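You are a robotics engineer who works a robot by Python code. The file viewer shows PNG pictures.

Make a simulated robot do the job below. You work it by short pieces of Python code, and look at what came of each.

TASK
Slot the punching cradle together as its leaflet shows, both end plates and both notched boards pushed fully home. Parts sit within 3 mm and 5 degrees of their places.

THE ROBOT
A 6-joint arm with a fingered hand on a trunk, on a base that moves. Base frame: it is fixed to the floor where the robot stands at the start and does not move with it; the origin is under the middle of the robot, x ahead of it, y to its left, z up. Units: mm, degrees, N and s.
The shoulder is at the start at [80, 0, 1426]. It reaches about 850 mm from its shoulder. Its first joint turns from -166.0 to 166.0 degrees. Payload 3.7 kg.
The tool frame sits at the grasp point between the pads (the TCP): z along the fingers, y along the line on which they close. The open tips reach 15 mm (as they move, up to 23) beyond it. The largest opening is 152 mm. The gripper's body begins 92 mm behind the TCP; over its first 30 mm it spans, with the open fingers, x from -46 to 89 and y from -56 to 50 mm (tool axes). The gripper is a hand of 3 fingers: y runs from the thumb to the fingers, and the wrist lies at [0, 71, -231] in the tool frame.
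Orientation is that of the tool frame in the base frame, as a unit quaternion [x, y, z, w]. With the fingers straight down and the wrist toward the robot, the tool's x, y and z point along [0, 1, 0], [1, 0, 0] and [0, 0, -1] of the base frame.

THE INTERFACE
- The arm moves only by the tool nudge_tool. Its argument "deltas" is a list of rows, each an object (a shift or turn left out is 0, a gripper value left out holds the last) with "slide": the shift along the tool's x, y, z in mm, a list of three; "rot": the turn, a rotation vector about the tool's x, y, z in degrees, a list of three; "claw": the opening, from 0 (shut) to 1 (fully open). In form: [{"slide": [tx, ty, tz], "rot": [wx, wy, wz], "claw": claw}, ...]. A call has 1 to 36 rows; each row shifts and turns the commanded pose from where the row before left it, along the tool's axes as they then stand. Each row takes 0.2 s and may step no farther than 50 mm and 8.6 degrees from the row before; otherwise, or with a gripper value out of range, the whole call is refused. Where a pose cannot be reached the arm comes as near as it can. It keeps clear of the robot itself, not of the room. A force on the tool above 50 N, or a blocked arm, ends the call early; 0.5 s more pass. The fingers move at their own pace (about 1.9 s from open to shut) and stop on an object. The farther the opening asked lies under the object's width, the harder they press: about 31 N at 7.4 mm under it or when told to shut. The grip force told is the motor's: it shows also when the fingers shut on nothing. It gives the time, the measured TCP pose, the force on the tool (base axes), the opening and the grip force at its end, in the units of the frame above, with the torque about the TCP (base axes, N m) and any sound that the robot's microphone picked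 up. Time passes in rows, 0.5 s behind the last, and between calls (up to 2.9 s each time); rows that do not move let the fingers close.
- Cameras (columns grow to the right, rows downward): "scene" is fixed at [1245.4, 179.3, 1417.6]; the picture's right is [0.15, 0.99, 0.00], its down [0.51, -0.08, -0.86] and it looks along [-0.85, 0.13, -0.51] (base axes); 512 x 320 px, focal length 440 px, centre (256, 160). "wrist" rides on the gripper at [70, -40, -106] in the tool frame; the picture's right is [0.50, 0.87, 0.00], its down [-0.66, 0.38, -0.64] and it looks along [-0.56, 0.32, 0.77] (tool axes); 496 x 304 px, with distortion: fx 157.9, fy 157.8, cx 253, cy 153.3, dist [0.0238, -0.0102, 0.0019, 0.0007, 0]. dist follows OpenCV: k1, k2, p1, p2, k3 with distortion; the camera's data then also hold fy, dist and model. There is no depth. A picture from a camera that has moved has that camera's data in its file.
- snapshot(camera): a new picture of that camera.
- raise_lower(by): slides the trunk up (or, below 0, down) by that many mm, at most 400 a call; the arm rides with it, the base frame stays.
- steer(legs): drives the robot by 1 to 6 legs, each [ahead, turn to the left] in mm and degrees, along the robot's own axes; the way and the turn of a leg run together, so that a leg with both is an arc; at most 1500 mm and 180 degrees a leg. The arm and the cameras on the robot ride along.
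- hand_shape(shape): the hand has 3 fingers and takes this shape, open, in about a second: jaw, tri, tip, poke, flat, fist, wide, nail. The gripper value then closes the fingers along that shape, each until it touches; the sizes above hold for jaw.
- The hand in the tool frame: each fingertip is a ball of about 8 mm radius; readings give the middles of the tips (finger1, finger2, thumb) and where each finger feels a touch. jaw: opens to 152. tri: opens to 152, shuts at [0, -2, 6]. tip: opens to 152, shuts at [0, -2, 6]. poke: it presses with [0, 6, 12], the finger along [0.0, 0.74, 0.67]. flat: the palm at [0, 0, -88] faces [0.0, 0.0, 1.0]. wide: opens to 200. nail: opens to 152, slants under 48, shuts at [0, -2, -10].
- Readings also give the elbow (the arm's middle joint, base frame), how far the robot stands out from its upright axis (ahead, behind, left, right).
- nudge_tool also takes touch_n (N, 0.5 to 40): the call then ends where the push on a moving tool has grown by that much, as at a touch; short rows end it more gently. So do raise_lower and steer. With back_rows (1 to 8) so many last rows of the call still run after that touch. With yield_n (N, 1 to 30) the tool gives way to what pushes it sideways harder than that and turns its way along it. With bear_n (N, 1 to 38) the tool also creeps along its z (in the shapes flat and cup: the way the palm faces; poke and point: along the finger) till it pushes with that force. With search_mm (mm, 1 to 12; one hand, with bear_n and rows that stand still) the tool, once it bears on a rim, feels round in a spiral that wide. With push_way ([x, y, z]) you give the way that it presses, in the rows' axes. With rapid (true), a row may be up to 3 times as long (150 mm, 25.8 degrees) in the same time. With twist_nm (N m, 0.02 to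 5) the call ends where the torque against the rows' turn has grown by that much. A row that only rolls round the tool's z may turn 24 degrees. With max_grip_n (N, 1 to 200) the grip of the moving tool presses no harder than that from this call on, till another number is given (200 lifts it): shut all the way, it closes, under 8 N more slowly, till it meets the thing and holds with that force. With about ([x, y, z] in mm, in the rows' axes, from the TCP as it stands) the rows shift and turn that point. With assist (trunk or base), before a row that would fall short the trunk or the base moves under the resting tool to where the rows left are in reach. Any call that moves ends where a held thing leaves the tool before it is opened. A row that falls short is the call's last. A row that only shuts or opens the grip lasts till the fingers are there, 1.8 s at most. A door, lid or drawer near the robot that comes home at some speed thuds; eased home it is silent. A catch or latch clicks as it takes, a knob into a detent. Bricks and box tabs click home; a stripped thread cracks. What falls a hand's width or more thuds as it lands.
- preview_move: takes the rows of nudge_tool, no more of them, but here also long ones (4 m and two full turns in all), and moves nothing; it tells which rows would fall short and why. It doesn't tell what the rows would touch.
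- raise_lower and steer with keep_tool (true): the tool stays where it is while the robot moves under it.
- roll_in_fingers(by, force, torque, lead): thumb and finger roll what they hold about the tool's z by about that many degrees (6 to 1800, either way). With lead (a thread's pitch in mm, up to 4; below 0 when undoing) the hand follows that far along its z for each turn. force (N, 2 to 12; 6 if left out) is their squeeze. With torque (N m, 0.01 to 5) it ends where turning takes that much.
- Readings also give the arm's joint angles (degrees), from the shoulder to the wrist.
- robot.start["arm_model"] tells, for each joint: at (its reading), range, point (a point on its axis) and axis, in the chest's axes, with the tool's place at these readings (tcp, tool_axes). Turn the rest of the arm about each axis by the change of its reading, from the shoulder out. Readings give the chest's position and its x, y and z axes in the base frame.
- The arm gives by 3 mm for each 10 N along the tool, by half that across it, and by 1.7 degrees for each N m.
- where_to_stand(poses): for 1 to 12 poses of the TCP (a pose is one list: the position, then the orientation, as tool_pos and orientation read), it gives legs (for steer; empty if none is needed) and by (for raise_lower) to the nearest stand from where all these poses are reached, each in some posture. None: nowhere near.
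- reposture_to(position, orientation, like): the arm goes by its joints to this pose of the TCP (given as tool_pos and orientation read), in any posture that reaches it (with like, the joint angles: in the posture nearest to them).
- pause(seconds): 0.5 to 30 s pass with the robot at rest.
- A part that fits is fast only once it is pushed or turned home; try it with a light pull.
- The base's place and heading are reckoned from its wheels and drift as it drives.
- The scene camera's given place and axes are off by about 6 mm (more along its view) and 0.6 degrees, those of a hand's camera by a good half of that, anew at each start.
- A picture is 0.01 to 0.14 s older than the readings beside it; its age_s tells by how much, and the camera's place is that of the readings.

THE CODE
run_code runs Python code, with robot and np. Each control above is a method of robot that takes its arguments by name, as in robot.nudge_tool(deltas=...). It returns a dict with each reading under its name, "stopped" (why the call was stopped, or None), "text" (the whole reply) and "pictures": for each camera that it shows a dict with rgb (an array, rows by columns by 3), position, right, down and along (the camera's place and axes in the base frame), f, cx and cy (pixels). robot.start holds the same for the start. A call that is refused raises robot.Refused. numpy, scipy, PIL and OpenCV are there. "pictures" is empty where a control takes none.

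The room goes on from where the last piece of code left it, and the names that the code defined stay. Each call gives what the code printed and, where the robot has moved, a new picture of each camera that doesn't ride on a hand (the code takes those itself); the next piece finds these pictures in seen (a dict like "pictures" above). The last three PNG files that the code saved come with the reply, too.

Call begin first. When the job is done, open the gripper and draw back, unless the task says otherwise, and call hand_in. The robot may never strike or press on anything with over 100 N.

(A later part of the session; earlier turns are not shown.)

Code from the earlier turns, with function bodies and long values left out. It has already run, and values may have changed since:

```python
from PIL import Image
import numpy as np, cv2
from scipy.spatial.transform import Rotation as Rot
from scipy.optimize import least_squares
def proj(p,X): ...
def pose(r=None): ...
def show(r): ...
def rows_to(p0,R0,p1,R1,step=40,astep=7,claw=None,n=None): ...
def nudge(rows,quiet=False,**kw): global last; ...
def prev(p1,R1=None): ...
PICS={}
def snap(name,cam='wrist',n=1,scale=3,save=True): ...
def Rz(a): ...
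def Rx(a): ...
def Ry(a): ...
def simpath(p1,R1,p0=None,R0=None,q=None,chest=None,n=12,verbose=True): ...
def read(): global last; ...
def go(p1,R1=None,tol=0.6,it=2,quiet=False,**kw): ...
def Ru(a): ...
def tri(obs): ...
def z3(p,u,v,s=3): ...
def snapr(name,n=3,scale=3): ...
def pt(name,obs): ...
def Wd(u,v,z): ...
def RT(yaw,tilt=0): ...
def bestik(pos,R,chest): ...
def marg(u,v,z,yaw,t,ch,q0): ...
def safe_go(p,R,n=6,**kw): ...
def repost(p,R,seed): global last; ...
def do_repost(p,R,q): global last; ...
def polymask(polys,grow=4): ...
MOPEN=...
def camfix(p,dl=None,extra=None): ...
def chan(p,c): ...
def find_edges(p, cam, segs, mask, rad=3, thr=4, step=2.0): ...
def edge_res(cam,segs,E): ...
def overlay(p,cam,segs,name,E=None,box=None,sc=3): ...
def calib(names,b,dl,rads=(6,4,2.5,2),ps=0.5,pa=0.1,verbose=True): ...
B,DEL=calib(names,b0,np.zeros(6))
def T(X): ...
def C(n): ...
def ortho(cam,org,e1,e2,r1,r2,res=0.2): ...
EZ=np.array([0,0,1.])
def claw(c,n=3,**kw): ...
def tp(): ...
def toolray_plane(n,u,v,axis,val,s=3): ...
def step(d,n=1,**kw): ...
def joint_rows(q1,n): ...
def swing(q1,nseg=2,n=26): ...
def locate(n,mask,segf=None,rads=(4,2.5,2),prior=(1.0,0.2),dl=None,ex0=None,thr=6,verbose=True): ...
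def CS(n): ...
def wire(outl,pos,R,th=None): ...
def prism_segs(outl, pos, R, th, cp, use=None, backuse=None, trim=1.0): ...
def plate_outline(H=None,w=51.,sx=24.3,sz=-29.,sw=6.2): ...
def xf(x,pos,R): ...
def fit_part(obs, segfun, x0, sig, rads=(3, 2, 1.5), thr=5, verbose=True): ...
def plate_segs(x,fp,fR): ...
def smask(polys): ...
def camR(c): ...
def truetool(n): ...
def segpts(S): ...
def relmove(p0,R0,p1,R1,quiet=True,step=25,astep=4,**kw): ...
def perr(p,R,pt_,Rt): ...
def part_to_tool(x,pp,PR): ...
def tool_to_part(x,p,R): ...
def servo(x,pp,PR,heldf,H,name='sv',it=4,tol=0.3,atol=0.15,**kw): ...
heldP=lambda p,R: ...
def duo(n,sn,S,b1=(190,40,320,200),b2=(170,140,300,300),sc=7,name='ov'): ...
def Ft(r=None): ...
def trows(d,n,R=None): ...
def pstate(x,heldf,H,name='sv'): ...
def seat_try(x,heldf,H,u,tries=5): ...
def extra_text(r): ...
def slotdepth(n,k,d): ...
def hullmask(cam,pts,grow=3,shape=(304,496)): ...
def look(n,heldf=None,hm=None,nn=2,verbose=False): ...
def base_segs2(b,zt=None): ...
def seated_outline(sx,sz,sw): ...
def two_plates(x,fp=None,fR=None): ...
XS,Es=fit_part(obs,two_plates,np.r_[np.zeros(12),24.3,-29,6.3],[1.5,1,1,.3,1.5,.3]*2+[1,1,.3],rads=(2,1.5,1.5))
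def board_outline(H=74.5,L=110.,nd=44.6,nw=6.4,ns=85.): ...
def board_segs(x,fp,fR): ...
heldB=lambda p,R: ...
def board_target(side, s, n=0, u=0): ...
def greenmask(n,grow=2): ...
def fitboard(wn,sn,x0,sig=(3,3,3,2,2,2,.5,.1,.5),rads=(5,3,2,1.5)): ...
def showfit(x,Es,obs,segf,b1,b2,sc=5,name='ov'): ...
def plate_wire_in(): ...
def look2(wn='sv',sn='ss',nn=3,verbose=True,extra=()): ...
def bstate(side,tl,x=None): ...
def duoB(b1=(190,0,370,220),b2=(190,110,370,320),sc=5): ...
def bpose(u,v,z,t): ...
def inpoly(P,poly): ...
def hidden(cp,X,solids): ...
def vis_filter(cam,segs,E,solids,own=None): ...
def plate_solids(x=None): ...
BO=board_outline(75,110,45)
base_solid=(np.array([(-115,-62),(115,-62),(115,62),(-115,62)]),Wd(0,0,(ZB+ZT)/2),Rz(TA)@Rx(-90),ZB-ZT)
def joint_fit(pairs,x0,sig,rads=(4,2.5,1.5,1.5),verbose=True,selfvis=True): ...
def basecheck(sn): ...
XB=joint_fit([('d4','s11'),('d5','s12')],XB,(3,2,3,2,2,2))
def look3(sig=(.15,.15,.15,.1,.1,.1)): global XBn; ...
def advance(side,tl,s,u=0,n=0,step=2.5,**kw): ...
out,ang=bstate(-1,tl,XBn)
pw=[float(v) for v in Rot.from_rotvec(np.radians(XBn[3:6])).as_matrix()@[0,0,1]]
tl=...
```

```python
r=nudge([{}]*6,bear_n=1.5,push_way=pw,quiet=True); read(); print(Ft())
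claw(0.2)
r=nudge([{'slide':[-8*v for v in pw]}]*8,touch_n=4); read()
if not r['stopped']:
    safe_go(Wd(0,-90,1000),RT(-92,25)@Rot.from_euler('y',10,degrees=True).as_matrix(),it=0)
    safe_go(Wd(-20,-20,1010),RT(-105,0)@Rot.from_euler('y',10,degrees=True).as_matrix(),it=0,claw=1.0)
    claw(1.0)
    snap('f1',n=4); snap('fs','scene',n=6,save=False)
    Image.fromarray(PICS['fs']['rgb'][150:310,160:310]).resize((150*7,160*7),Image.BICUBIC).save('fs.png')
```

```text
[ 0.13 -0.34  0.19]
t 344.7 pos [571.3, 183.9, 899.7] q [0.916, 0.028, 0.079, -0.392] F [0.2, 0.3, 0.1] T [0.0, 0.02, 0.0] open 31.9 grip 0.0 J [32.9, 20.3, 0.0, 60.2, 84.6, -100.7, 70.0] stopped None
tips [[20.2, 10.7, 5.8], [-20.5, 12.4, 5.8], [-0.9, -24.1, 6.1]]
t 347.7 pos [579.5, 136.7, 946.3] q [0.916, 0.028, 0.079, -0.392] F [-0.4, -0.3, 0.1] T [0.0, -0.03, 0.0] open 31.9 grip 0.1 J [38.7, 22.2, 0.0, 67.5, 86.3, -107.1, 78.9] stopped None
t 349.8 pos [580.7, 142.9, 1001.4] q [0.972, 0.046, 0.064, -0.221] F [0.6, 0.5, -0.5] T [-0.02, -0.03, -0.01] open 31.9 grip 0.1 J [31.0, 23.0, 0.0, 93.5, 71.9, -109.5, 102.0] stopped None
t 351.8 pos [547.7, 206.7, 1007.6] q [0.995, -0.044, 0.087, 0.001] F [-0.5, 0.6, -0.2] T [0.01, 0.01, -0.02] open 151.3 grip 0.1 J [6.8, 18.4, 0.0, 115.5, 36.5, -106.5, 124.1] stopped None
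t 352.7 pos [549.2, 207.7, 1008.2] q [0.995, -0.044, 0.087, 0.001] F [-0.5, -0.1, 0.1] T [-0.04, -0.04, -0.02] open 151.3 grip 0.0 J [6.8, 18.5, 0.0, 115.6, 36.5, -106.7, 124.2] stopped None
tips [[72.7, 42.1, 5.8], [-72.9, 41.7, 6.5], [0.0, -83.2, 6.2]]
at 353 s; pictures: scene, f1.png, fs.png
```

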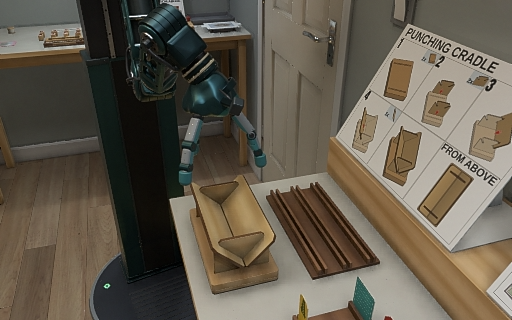

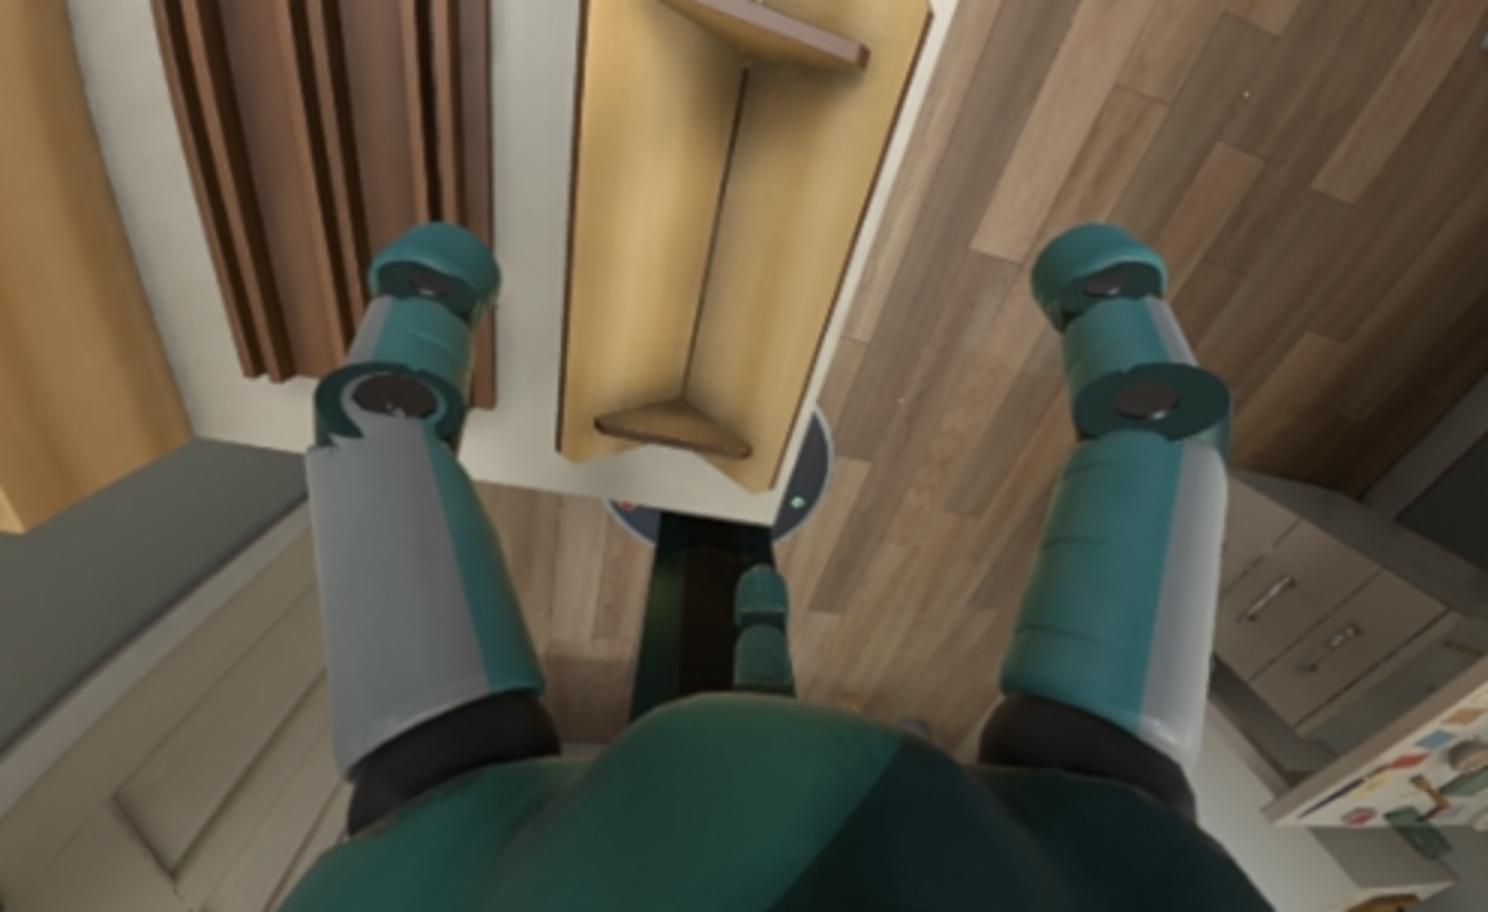

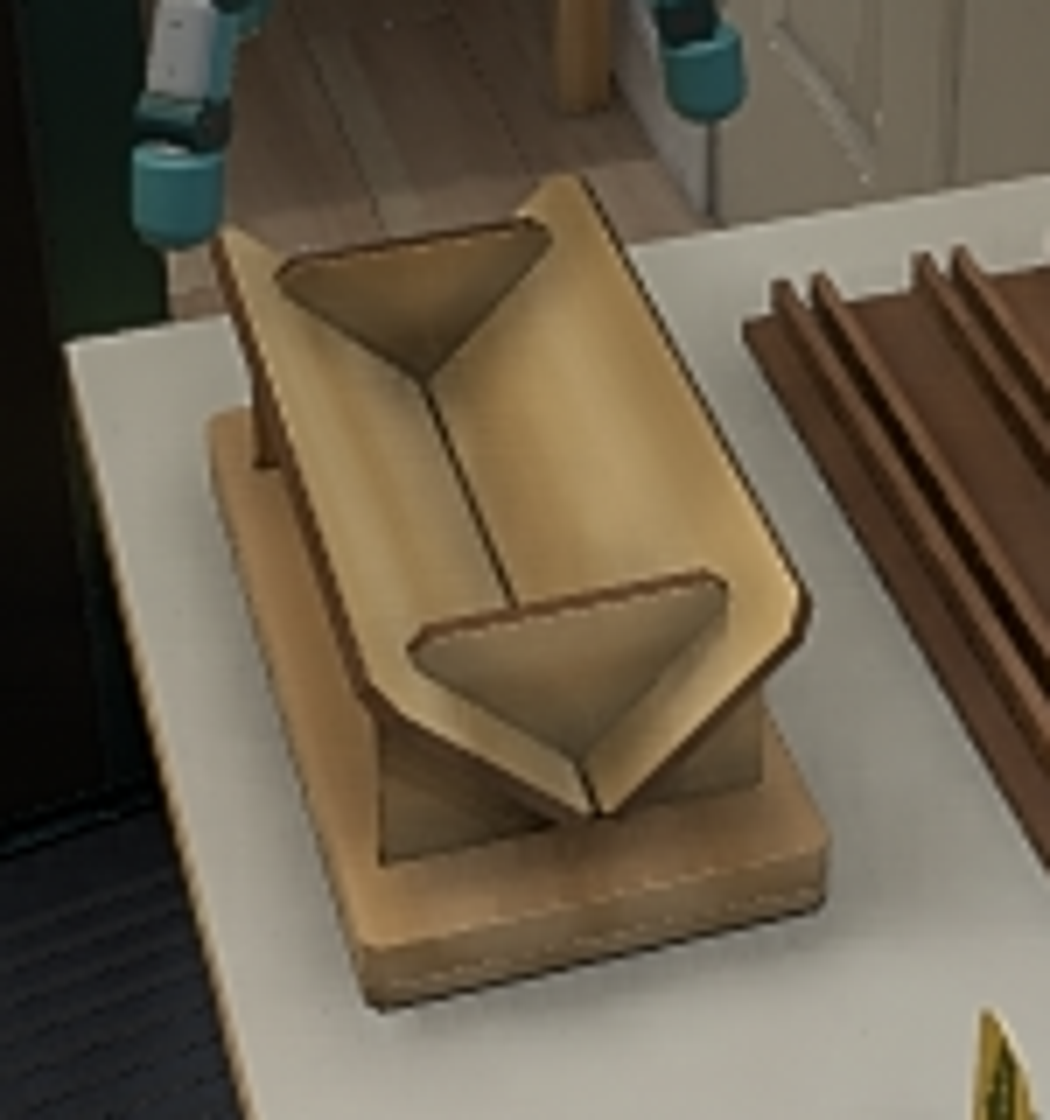

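```python
r=robot.raise_lower(by=80); last=r; read(); show(last)
snap('f2',n=5,save=False); snap('fs2','scene',n=6,save=False)
def final_segs(x,a=None,b=None):
    S=two_plates(np.r_[x[:12],XS[12:]])
    for side,xx in ((1,x[12:18]),(-1,x[18:24])):
        p,R=xf(xx,*board_target(side,0)); S+=prism_segs(BO,p,R,6.,None,[0,1,8,15,16,17,2,14],[0,1,15,16,17,8])
    return S
SOLF=plate_solids()+[(BO,*board_target(1,0),6.),(BO,*board_target(-1,0),6.),base_solid]
x=np.zeros(24); exs=np.zeros(12)
for rad in (2.5,1.5):
    S=final_segs(x); cams=lambda exs:[camfix(PICS['f1'],DEL,exs[:6]),camfix(PICS['f2'],DEL,exs[6:]),CS('fs2')]
    Es=[vis_filter(c,S,find_edges(PICS[n],c,S,m,rad=rad,thr=6,step=1.5),SOLF) for c,n,m in zip(cams(exs),('f1','f2','fs2'),(MOPEN,MOPEN,None))]
    def f(y):
        S=final_segs(y[:24]); r=np.concatenate([edge_res(c,S,E) for c,E in zip(cams(y[24:]),Es)])/.3
        return np.r_[np.sign(r)*np.sqrt(np.log1p(r*r)),y[:24]/np.tile([3,3,3,2,2,2],4),y[24:]/np.tile([.7,.7,.7,.1,.1,.1],2)]
    y=least_squares(f,np.r_[x,exs],max_nfev=12).x; x=y[:24]; exs=y[24:]
print('offsets (mm, deg): plate A, plate B, far board, near board\n',x.reshape(4,6))
S=final_segs(np.zeros(24))
Image.fromarray(np.hstack([overlay(PICS['f2'],cams(exs)[1],S,None,box=(170,0,330,160),sc=6),overlay(PICS['fs2'],CS('fs2'),S,None,box=(160,150,310,310),sc=6)])).save('ov.png')
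```

```text
t 354.8 pos [549.2, 207.0, 1087.9] q [0.995, -0.044, 0.087, 0.001] F [0.2, -1.5, 0.1] T [0.0, -0.02, 0.04] open 151.3 grip 0.0 J [6.8, 18.6, 0.0, 115.5, 36.5, -106.7, 124.2] stopped None
offsets (mm, deg): plate A, plate B, far board, near board
 [[ 0.66  0.59  2.5  -0.68 -1.6   0.47]
 [ 0.64  0.55  1.83 -0.31  1.83 -0.35]
 [ 0.24  0.65  0.61  0.32 -0.01 -0.11]
 [ 0.35 -0.45 -1.17  3.21  0.31 -0.4 ]]
at 355 s; pictures: scene, ov.png
```

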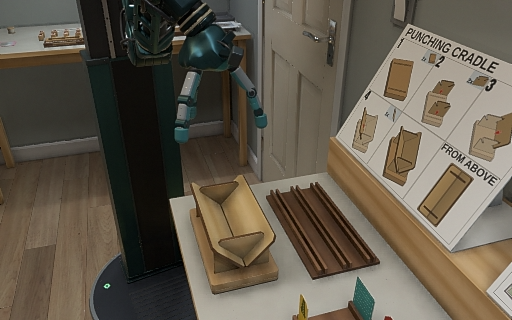

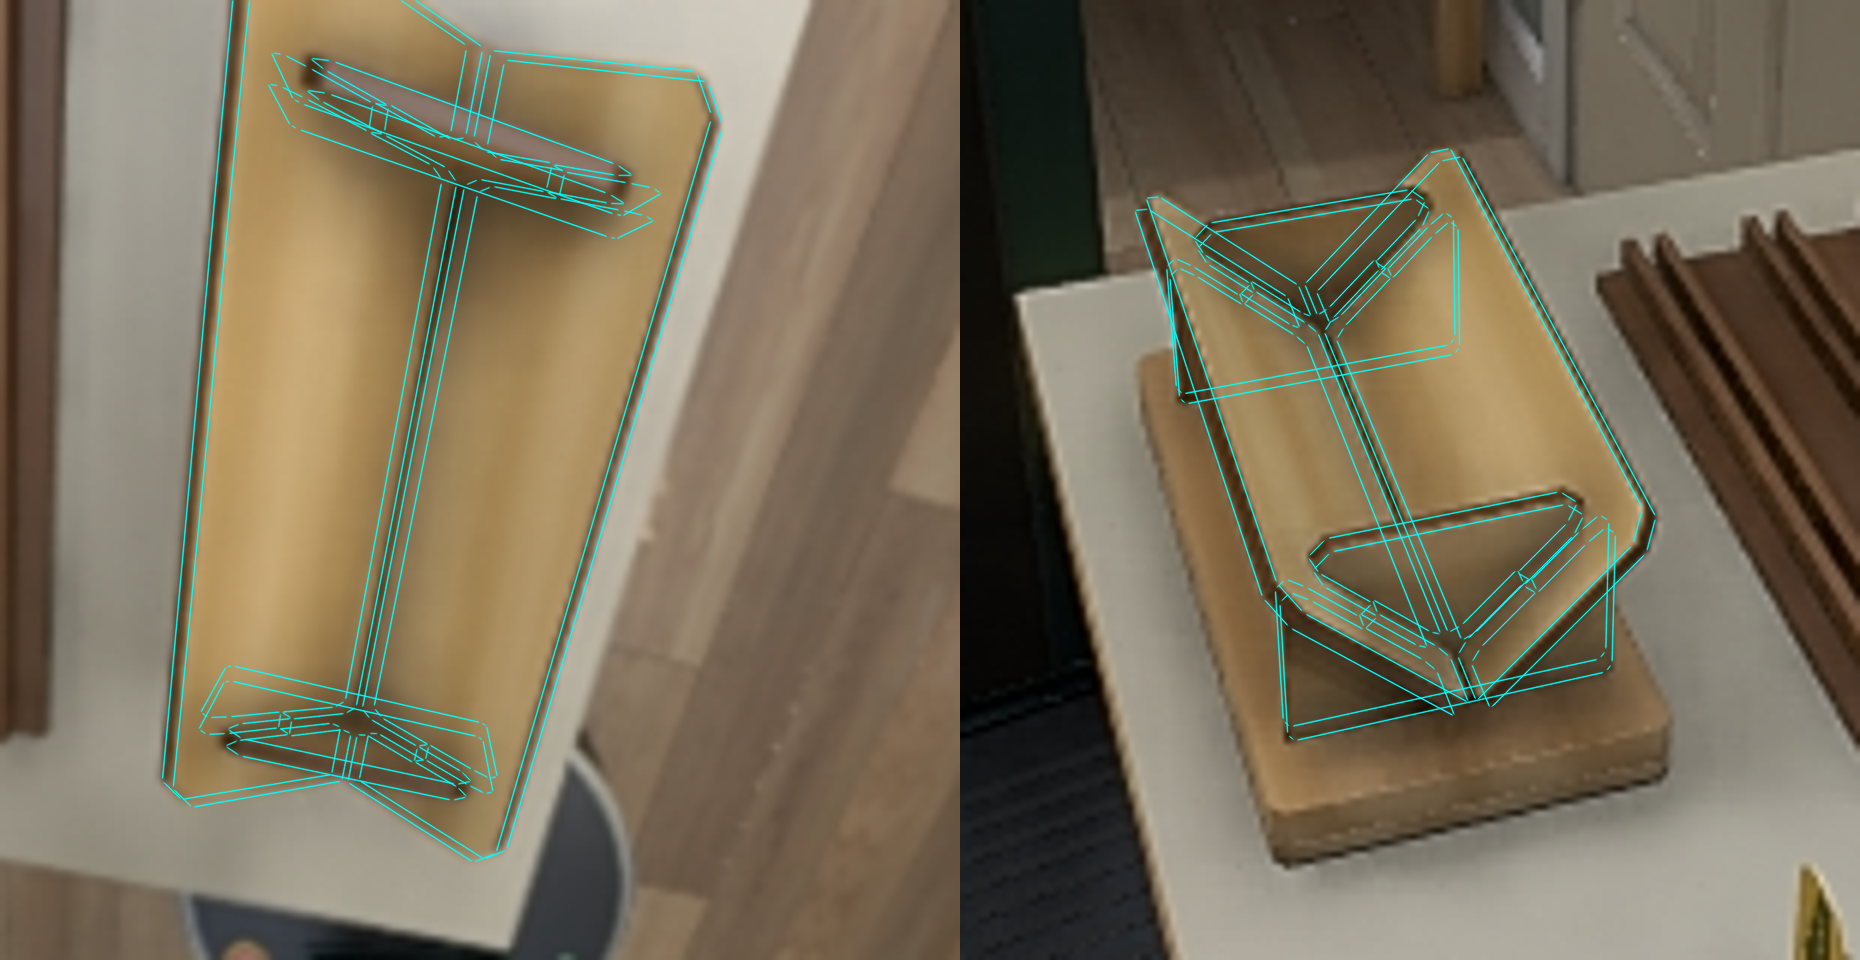

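```python
def edge_off(n,A,Bq,ins,sign,rad=2):
    sg=[(A,Bq,ins,'g',sign)]; E=find_edges(PICS[n],CS(n),sg,None,rad=rad,thr=3,step=1)
    return np.median(edge_res(CS(n),sg,E)).round(2),len(E)
for nm,u,vs in (('A',-85,(-30,-8)),('B',85,(-30,30))):
    A_,B_=Wd(u+3,vs[0],912),Wd(u+3,vs[1],912)
    print('plate',nm,'front top edge px, seated vs now',edge_off('s6',A_,B_,-EZ,1),edge_off('fs2',A_,B_,-EZ,1))
p,R=board_target(-1,0)
for nm,a,b,ins,sg in (('end face edge',[110,3,-12],[110,3,-68],[-1,0,0],1),('top face edge',[30,3,0],[98,3,0],[0,0,-1],1)):
    print('near board',nm,'pressed vs now',*[edge_off(n,p+R@a,p+R@b,R@np.array(ins,float),sg) for n in ('ss','fs2')])
for z0,z1 in ((-12,-30),(-50,-68)): print('near board end edge part',z0,z1,*[edge_off(n,p+R@[110,3,z0],p+R@[110,3,z1],R@np.array([-1.,0,0]),1) for n in ('ss','fs2')])
c=lambda n:np.array(Image.fromarray(PICS[n]['rgb'][170:300,180:290]).resize((110*6,130*6),Image.BICUBIC))
Image.fromarray(np.hstack([c('s6'),c('ss'),c('fs2')])).save('ov.png')
```

```text
plate A front top edge px, seated vs now (np.float64(0.49), 10) (np.float64(0.62), 10)
plate B front top edge px, seated vs now (np.float64(0.5), 33) (np.float64(0.51), 33)
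near board end face edge pressed vs now (np.float64(-0.45), 26) (np.float64(-0.17), 26)
near board top face edge pressed vs now (np.float64(-0.27), 25) (np.float64(-0.02), 25)
near board end edge part -12 -30 (np.float64(-0.33), 8) (np.float64(-0.1), 8)
near board end edge part -50 -68 (np.float64(-0.56), 8) (np.float64(-0.18), 8)
at 355 s; pictures: ov.png
```

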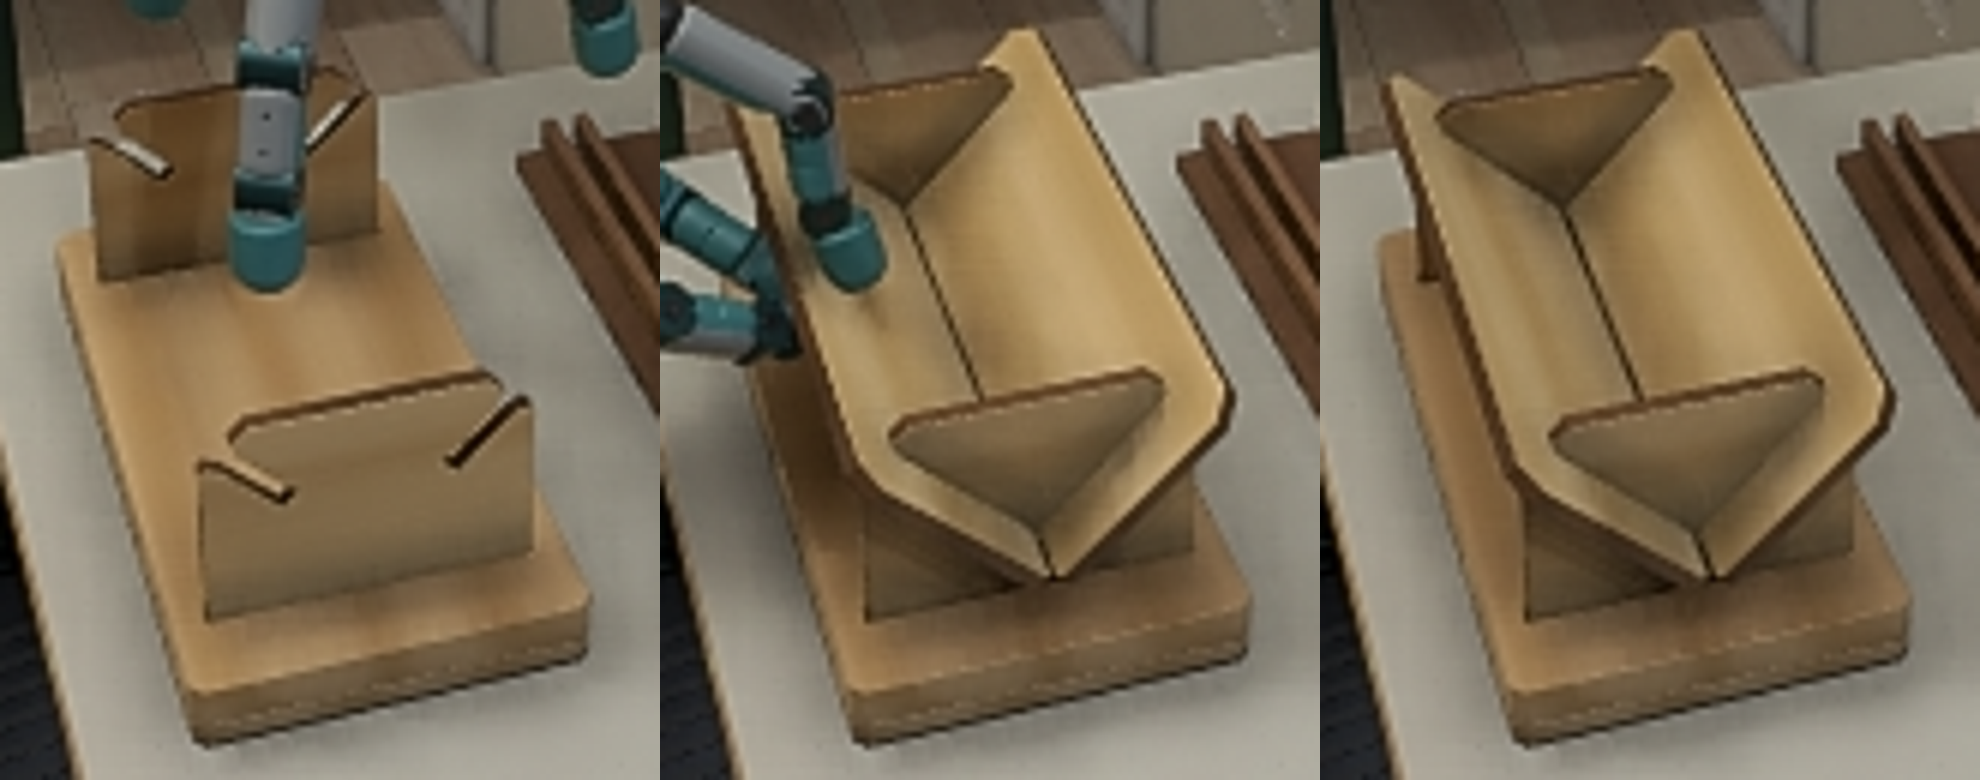

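Request:
hand_in()

```text
Handed in.
```

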